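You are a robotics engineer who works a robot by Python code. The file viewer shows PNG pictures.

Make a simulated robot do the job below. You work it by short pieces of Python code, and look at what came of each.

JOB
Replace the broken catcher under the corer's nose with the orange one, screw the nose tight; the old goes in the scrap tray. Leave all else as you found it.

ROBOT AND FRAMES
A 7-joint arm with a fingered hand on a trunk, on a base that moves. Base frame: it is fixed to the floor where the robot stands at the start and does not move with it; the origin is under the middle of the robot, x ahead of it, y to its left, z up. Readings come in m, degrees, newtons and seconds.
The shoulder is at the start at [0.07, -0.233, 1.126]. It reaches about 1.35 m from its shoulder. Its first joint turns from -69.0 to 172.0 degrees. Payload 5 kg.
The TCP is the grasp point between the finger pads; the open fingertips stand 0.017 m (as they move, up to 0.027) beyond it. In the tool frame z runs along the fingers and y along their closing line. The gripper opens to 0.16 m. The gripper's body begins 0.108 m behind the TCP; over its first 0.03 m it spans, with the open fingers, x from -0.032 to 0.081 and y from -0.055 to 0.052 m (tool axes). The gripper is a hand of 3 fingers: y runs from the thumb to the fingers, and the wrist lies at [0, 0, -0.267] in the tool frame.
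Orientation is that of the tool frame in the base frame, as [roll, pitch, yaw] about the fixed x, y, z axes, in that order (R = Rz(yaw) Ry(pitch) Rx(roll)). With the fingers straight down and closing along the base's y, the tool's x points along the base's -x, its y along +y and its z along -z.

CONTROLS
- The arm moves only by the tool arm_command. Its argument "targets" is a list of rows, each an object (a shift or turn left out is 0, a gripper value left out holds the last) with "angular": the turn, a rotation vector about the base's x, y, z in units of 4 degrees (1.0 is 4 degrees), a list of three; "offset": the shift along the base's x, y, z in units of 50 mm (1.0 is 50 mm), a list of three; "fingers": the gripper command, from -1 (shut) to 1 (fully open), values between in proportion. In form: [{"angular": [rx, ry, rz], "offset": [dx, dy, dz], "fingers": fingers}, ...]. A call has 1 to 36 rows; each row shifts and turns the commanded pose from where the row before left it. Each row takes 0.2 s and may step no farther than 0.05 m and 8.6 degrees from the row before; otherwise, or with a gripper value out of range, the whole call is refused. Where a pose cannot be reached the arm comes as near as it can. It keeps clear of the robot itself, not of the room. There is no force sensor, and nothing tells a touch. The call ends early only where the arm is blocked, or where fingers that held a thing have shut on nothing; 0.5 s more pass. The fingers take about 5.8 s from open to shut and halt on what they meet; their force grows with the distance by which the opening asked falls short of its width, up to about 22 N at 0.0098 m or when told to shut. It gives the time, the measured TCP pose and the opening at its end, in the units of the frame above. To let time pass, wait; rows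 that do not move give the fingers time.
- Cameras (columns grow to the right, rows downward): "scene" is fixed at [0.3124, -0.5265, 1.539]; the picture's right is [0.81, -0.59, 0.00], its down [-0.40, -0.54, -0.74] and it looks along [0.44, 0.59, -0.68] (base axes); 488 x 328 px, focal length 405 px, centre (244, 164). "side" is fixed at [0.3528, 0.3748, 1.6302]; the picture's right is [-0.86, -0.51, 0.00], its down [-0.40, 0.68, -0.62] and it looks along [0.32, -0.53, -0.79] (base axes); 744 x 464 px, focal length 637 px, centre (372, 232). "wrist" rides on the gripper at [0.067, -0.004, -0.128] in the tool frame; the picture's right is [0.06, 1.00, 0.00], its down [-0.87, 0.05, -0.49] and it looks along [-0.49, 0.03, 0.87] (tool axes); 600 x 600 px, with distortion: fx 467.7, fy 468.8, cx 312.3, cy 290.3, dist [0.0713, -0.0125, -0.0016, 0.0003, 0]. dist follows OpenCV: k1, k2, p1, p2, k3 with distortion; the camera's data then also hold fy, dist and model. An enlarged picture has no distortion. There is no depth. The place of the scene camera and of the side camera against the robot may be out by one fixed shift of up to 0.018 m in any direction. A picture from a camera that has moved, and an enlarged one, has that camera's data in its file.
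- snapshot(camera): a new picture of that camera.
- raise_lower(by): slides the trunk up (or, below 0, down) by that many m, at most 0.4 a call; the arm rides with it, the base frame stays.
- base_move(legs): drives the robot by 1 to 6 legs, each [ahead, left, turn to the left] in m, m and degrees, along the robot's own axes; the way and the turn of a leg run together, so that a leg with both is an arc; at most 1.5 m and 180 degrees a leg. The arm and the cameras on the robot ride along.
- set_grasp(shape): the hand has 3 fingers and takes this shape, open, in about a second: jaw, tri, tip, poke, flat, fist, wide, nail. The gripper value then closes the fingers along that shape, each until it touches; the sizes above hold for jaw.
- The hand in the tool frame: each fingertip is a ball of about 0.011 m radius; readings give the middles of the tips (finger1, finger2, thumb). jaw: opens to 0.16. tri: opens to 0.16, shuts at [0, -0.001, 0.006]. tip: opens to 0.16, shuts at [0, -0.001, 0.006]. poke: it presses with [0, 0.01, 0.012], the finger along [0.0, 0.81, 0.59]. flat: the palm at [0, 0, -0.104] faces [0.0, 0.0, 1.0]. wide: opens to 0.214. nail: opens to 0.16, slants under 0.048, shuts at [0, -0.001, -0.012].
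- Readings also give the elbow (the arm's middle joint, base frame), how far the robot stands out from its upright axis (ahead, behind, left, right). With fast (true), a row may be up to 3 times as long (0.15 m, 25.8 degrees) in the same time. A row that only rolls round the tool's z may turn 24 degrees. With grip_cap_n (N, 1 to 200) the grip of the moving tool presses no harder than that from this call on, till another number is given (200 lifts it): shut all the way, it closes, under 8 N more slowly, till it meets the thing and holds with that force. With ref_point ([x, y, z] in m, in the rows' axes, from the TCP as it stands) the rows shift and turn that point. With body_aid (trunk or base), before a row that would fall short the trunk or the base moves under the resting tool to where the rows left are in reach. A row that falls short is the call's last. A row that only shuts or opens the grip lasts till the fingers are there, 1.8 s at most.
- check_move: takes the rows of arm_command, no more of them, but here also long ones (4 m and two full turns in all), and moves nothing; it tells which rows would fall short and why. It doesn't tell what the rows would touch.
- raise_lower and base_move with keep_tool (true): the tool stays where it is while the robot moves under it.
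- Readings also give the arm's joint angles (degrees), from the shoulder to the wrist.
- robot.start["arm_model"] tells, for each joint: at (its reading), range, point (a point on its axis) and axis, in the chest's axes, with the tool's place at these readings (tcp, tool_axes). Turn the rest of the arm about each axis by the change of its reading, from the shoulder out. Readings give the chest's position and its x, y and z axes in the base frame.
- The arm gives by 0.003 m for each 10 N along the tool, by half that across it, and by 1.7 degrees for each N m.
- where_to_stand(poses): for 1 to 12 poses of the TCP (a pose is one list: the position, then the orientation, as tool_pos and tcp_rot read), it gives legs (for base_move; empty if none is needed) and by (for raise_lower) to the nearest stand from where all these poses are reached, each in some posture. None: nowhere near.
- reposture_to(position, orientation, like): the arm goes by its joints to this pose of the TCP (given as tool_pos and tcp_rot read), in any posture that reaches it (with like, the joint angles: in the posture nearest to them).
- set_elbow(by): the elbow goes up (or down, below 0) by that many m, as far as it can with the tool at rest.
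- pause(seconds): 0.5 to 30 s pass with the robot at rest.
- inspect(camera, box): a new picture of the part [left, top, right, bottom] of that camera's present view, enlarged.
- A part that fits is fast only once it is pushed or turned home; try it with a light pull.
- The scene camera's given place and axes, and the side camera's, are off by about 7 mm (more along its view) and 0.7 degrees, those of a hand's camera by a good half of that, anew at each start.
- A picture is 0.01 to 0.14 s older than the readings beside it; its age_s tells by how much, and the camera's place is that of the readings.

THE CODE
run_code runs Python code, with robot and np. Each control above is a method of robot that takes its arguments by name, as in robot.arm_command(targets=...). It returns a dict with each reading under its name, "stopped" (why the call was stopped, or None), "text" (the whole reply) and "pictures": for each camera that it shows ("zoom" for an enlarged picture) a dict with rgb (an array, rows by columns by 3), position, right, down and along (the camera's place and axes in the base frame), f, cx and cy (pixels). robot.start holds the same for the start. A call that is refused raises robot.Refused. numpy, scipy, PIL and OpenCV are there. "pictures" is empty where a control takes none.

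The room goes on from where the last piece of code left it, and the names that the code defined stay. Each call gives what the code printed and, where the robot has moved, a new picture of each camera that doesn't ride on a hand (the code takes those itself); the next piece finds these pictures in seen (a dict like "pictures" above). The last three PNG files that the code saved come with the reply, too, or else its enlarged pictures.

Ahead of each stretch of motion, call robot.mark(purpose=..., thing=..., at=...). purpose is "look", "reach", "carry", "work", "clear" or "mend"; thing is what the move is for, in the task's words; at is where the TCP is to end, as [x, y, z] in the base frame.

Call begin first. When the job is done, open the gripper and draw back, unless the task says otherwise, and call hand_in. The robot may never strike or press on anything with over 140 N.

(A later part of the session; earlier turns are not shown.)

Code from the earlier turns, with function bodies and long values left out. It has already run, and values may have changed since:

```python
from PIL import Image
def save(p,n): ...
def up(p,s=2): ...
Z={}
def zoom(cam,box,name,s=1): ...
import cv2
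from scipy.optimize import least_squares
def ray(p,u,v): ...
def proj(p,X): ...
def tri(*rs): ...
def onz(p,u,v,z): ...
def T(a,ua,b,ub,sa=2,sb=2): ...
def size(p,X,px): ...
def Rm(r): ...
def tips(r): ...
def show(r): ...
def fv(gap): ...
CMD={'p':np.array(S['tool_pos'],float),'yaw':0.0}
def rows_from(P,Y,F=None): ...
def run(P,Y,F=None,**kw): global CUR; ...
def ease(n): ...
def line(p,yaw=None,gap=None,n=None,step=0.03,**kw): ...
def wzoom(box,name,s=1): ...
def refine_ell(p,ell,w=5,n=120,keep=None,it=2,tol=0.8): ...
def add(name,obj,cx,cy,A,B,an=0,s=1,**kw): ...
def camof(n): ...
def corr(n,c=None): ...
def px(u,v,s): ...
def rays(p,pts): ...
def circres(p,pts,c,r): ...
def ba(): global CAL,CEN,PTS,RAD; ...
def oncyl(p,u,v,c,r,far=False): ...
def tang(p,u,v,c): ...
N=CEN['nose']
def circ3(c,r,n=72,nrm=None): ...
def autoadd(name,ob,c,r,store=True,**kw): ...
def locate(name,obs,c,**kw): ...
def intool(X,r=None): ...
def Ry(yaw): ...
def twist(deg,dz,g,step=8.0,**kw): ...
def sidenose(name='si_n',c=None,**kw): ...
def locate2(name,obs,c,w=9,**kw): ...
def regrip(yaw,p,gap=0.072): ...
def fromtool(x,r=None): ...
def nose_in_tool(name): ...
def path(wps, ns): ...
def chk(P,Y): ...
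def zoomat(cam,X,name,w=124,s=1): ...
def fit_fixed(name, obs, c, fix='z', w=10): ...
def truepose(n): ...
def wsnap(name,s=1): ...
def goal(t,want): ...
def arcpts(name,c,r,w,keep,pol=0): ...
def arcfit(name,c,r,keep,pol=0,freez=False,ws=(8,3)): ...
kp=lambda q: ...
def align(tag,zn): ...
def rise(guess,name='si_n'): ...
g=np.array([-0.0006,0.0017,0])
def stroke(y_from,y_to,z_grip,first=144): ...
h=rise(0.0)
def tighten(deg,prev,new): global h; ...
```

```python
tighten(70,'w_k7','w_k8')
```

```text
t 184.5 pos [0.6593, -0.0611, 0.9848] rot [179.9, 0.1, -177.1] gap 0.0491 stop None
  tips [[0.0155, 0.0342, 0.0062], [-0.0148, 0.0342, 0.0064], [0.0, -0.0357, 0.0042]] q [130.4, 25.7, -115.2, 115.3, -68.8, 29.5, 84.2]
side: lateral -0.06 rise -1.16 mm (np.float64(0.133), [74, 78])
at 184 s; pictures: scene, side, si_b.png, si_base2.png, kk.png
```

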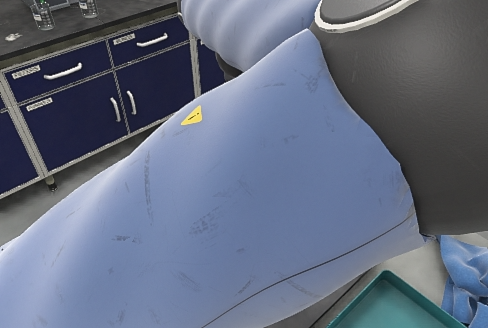

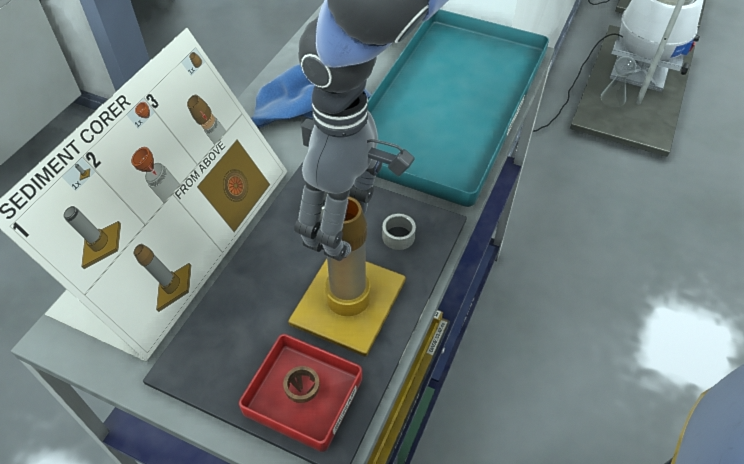

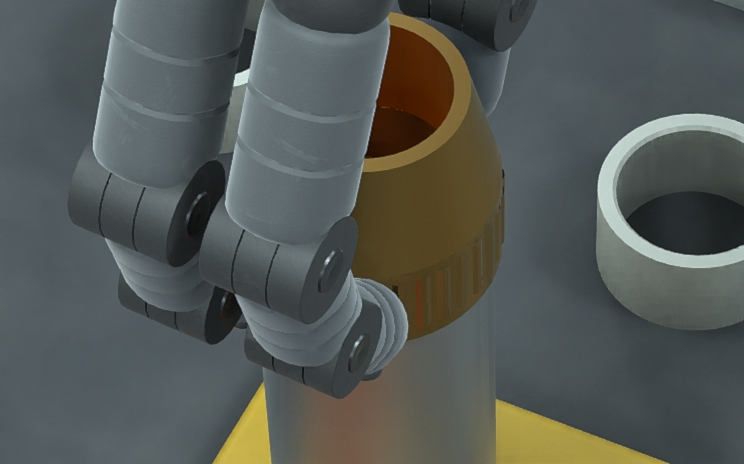

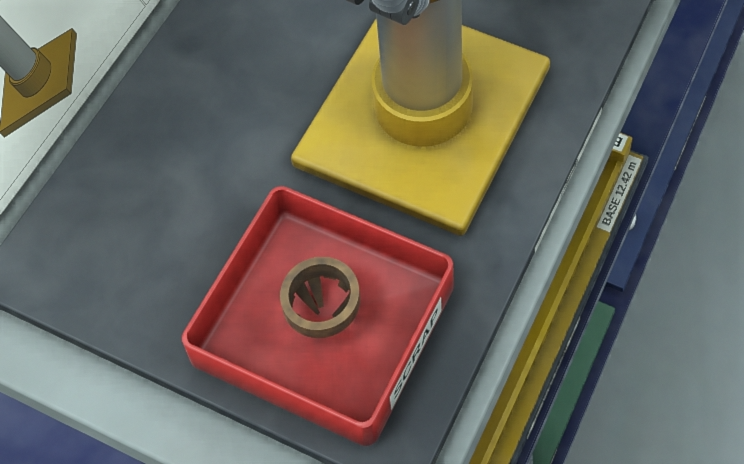

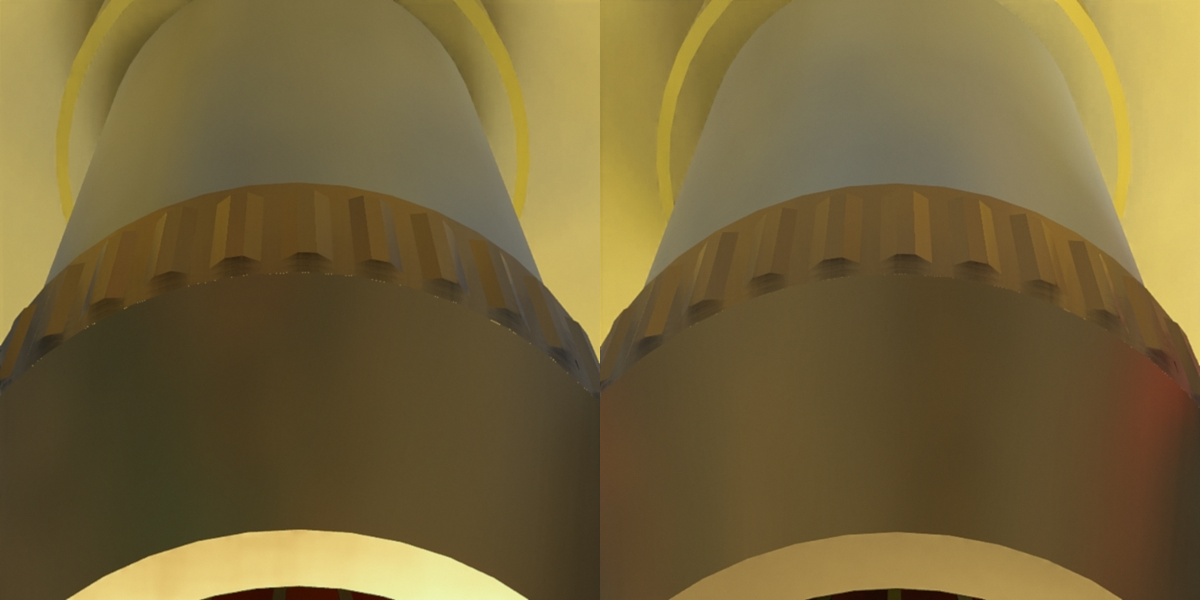

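```python
tighten(35,'w_k8','w_k9')
```

```text
t 186.2 pos [0.6577, -0.0605, 0.9844] rot [179.8, 0.0, 148.7] gap 0.0483 stop None
  tips [[0.015, 0.034, 0.0072], [-0.0148, 0.0342, 0.0064], [0.0, -0.0357, 0.0042]] q [128.6, 26.3, -112.8, 115.3, -71.2, 28.6, 118.2]
side: lateral -0.05 rise -1.33 mm (np.float64(0.042), [113, 120])
at 186 s; pictures: scene, side, si_b.png, si_base2.png, kk.png
```

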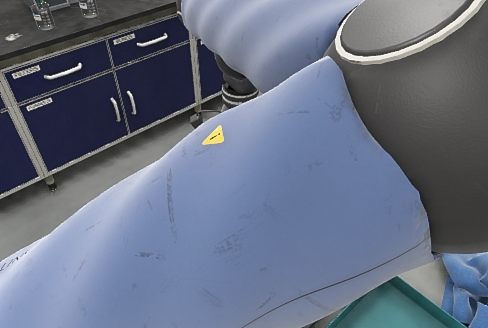

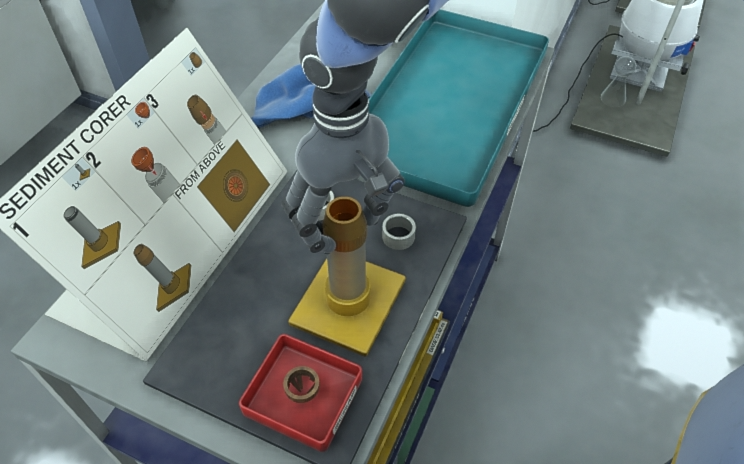

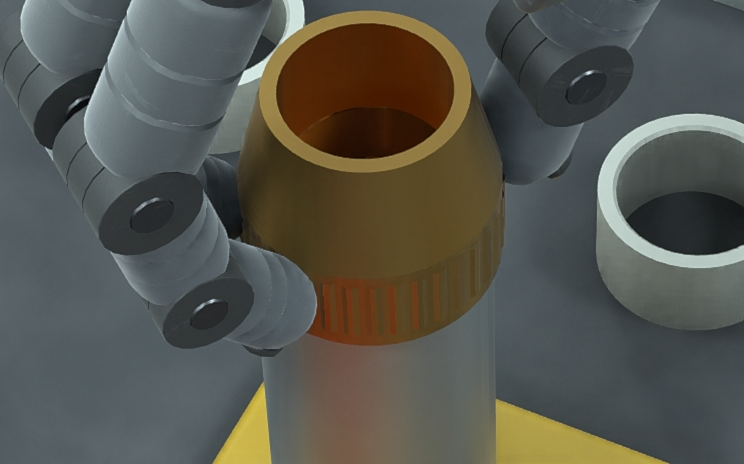

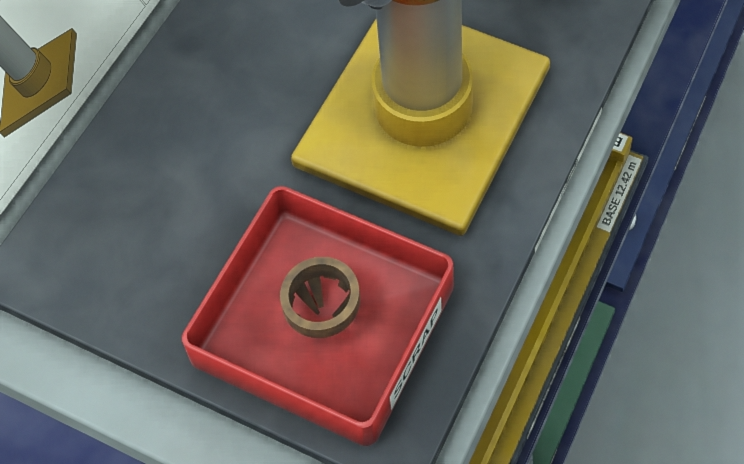

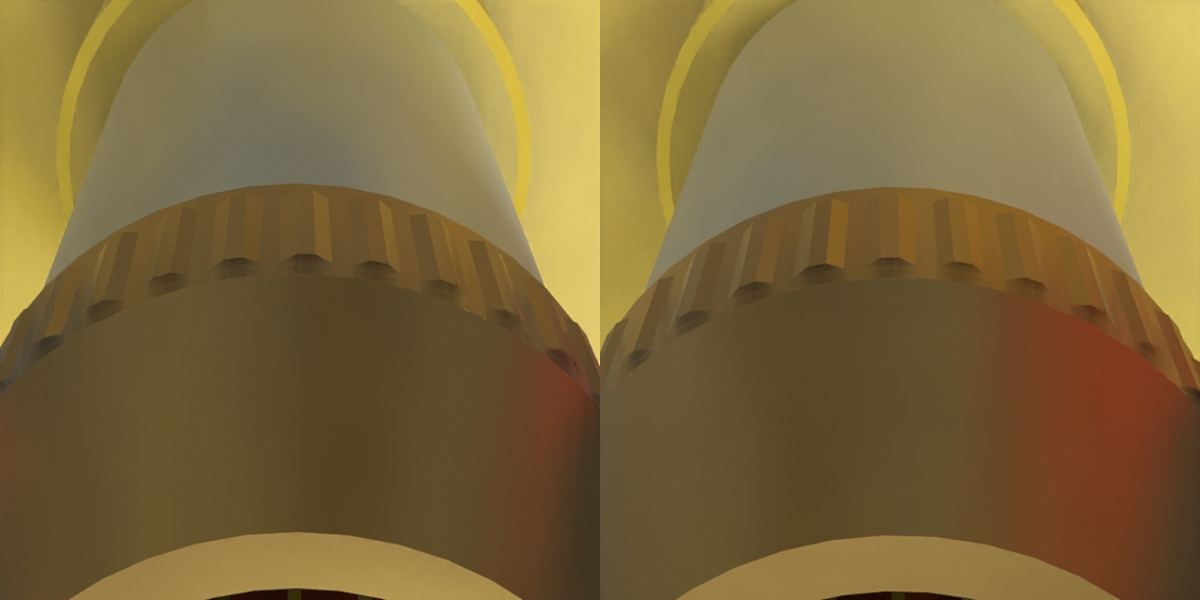

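```python
Z['si_b_prev']=Z['si_b']
tighten(15,'w_k9','w_k10')
a=np.vstack([Z['si_b_prev']['rgb'][230:360,290:520],Z['si_b']['rgb'][230:360,290:520]]).astype(np.uint8)
Image.fromarray(a).resize((920,1040),Image.LANCZOS).save('cmp.png')
```

```text
t 187.2 pos [0.6545, -0.0582, 0.984] rot [-179.9, -0.4, 134.0] gap 0.0477 stop None
  tips [[0.0153, 0.032, 0.0074], [-0.0151, 0.0375, 0.0059], [-0.0001, -0.0347, 0.0043]] q [129.9, 25.7, -114.5, 115.3, -69.2, 29.7, 133.3]
side: lateral 0.10 rise -1.13 mm (np.float64(0.048), [105, 115])
at 187 s; pictures: scene, side, si_base2.png, kk.png, cmp.png
```

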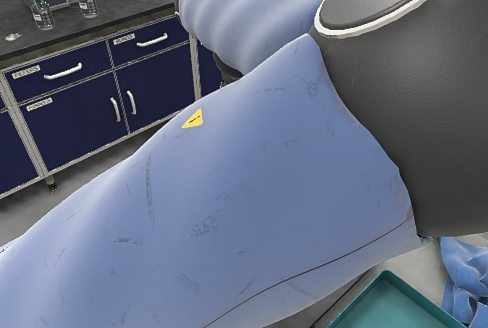

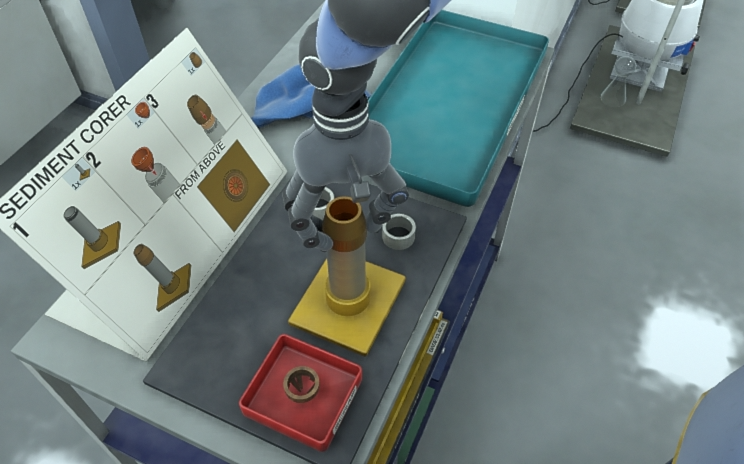

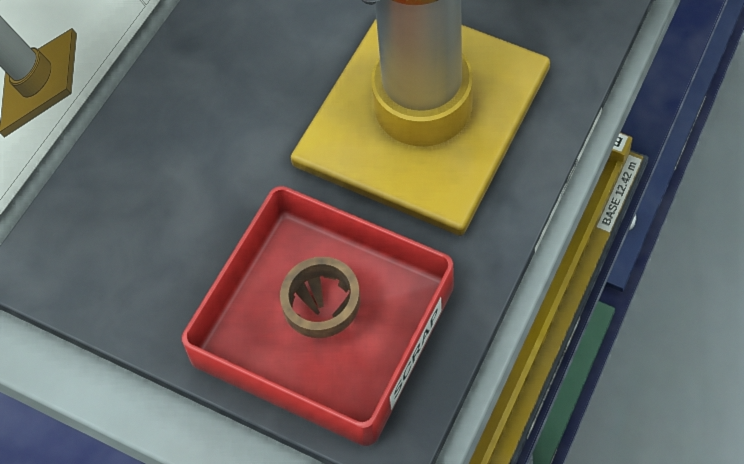

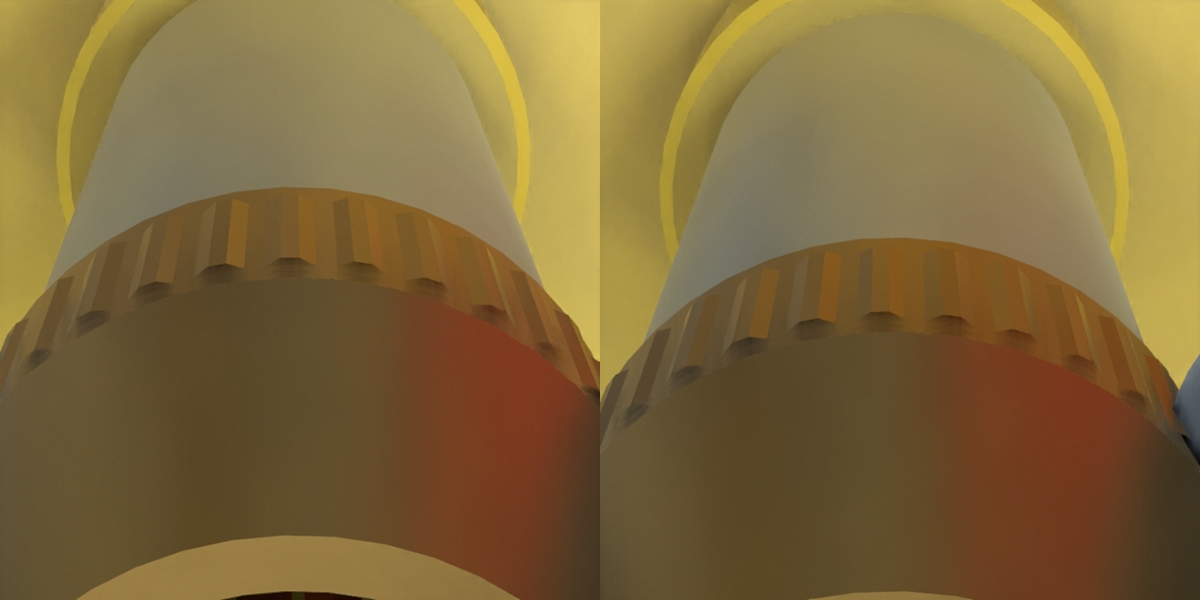

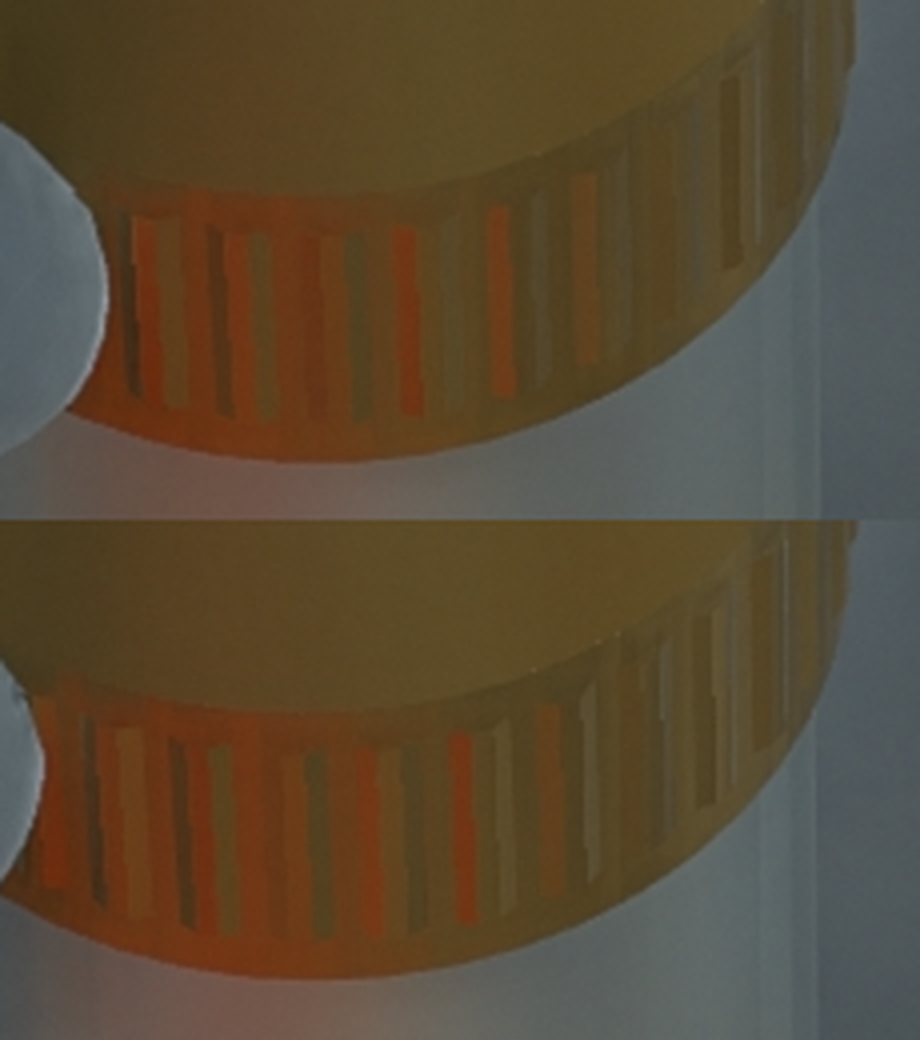

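```python
p=CMD['p'].copy();y=CMD['yaw']
robot.mark(purpose='clear',thing="corer's nose",at=[0.659,-0.061,1.13])
P=[p]+[p+[0,0,d] for d in (0.012,0.038,0.072,0.105,0.133,0.15)]
r=run(P,[y]*7,[fv(0.08)]+[fv(0.11)]*6)
wsnap('W40',1)
h=rise(0.0)
zoom('side',[283,195,407,272],'si_b',1)
u,v=proj(corr('W40'),N)[0];wzoom([int(u-70),int(max(0,v-80)),int(u+70),int(max(0,v-80)+140)],'w_end')
zoom('side',[200,150,490,460],'si_end',2)
```

```text
t 189.9 pos [0.658, -0.0593, 1.1364] rot [179.9, 0.0, 133.0] gap 0.1048 stop None
  tips [[0.0147, 0.0649, 0.006], [-0.0149, 0.0643, 0.005], [0.0001, -0.0668, 0.0037]] q [145.2, 22.3, -119.9, 108.2, -68.8, 45.6, 128.0]
W40 pose by picture [ 0.6566 -0.0606  1.1368] [179.7888  -0.0612 132.9464]
side: lateral 0.02 rise -1.10 mm (np.float64(0.044), [112, 120])
at 190 s; pictures: scene, side, si_b.png, w_end.png, si_end.png
```

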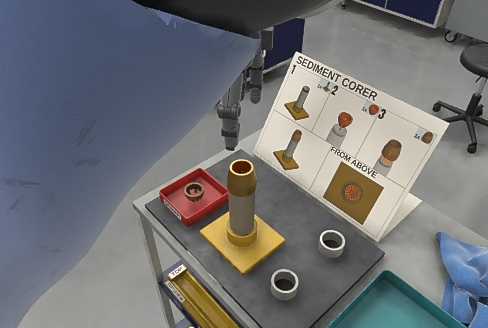

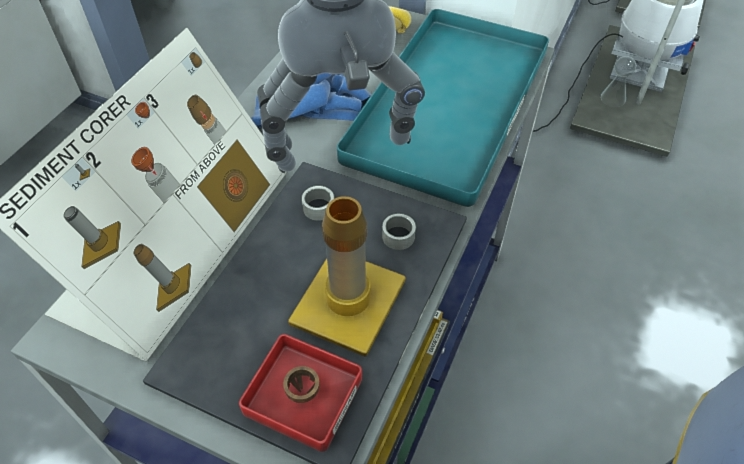

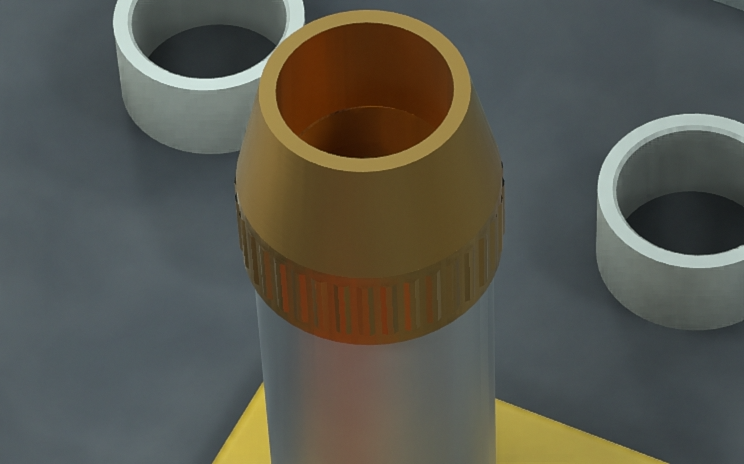

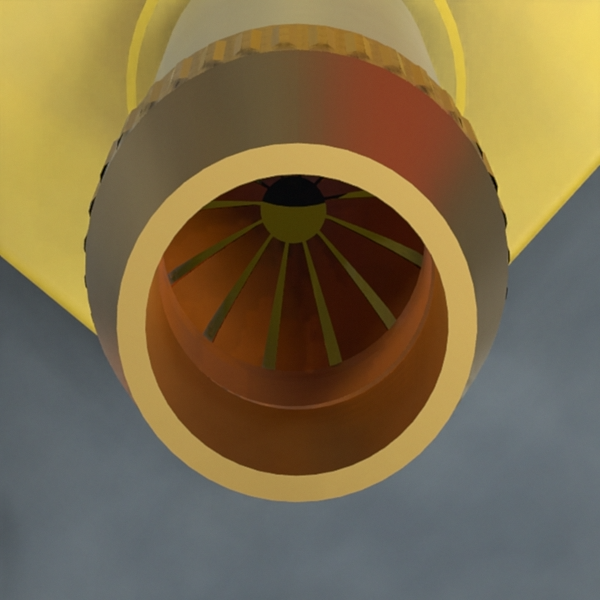

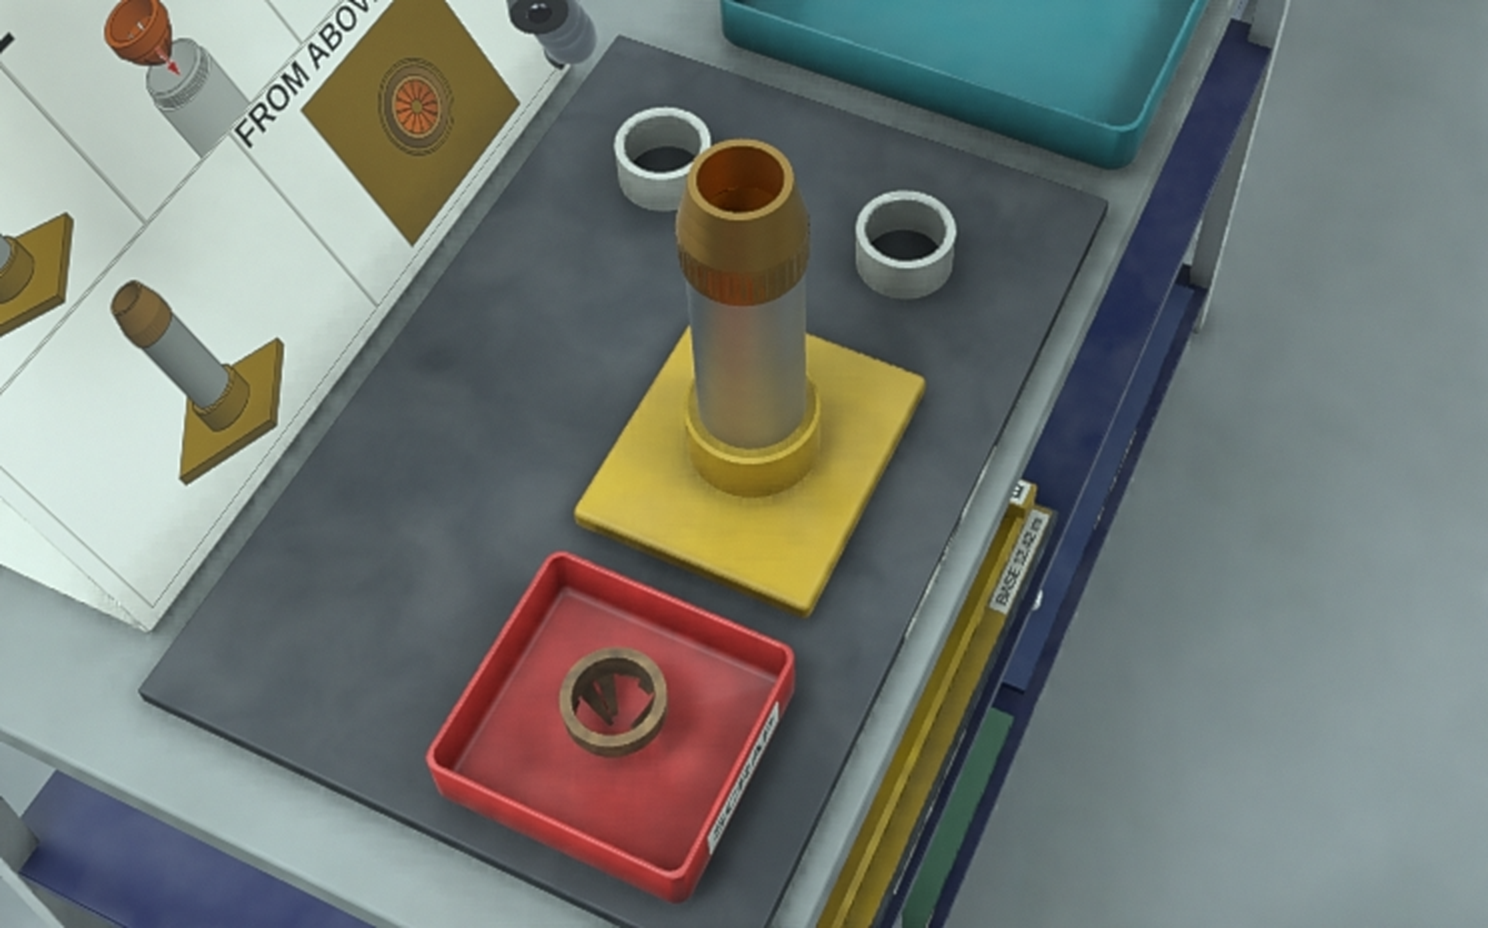

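```python
zoom('scene',[200,150,290,210],'sc_nose2',2);zoom('side',[283,185,407,262],'si_nose2',1)
def two(a,b):
    P=[(corr(n),autoadd(n,ob,N-[0,0,.0006],RAD[ob],False,w=3.5),RAD[ob]) for n in (a,b) for ob in ('nose_o','nose_i')]
    s=least_squares(lambda x:np.concatenate([circres(p,q,x,r) for p,q,r in P]),N,x_scale=.001);return s.x,s.fun.std()
a=two('sc_nose','si_nose');b=two('sc_nose2','si_nose2');print((b[0]-a[0])*1000,a[1],b[1])
zoom('side',[230,250,420,460],'si_base3',1)
def yb(n): 
    im=np.asarray(Z[n]['rgb']).astype(np.float32);return np.clip((im[...,1]-im[...,2])/(im.sum(2)+1),0,0.12)[20:240,285:560].copy()
print('stand shift px',cv2.phaseCorrelate(yb('si_base'),yb('si_base3')),'mm/px',1000*0.98/Z['si_base']['f'])
M=np.eye(2,3,dtype=np.float32);print(cv2.findTransformECC(yb('si_base'),yb('si_base3'),M,cv2.MOTION_EUCLIDEAN))
a=np.vstack([Z['si_b_prev']['rgb'][230:360,290:520],Z['si_b']['rgb'][230:360,290:520]]).astype(np.uint8)
Image.fromarray(a).resize((920,1040),Image.LANCZOS).save('cmp.png')
```

```text
[-0.4683  0.7731 -0.0348] 6.505708205373681e-05 6.790578794662354e-05
stand shift px ((-0.032352158948270926, 1.4654892820926904), 0.9296376593318987) mm/px 0.6958250497017893
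(0.9991945780673811, array([[ 1.    , -0.0017,  0.0567],
       [ 0.0017,  1.    ,  0.9196]], dtype=float32))
at 190 s; pictures: si_nose2.png, si_base3.png, cmp.png
```

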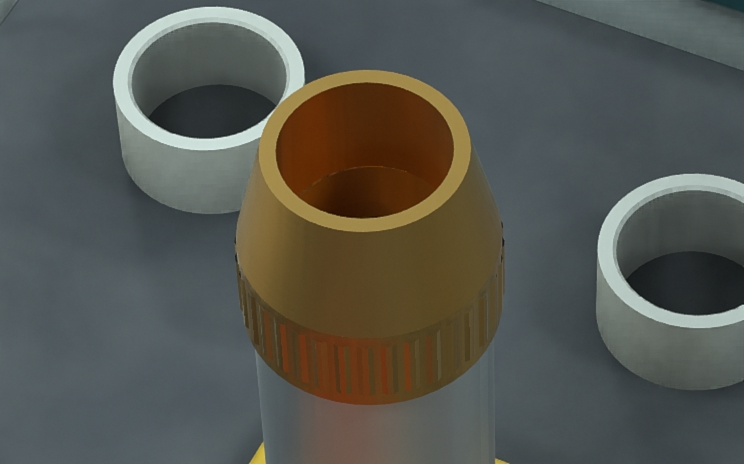

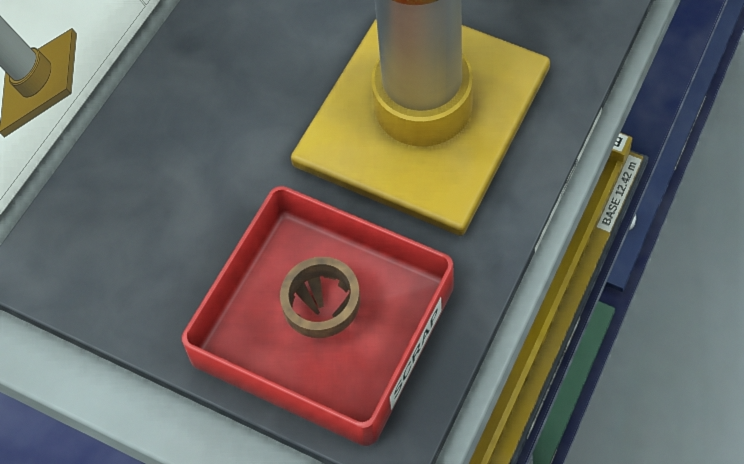

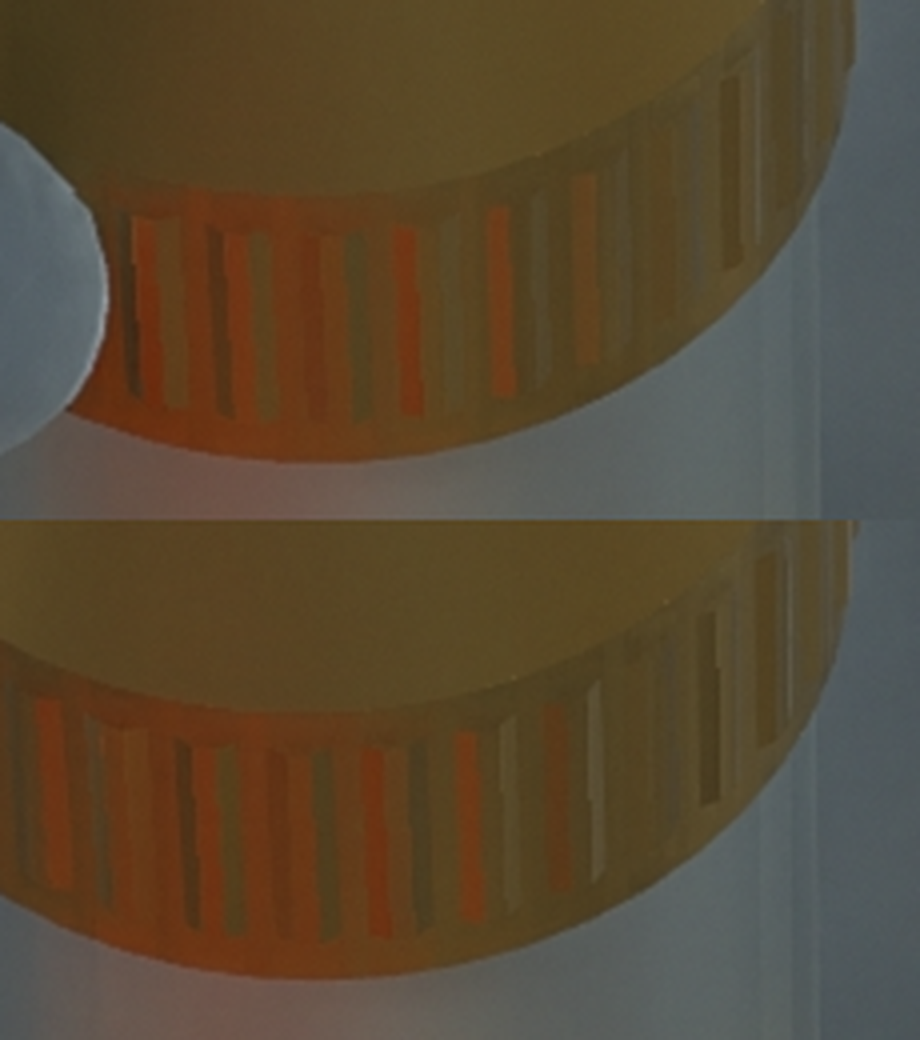

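Request:
hand_in()

```text
Handed in.
```

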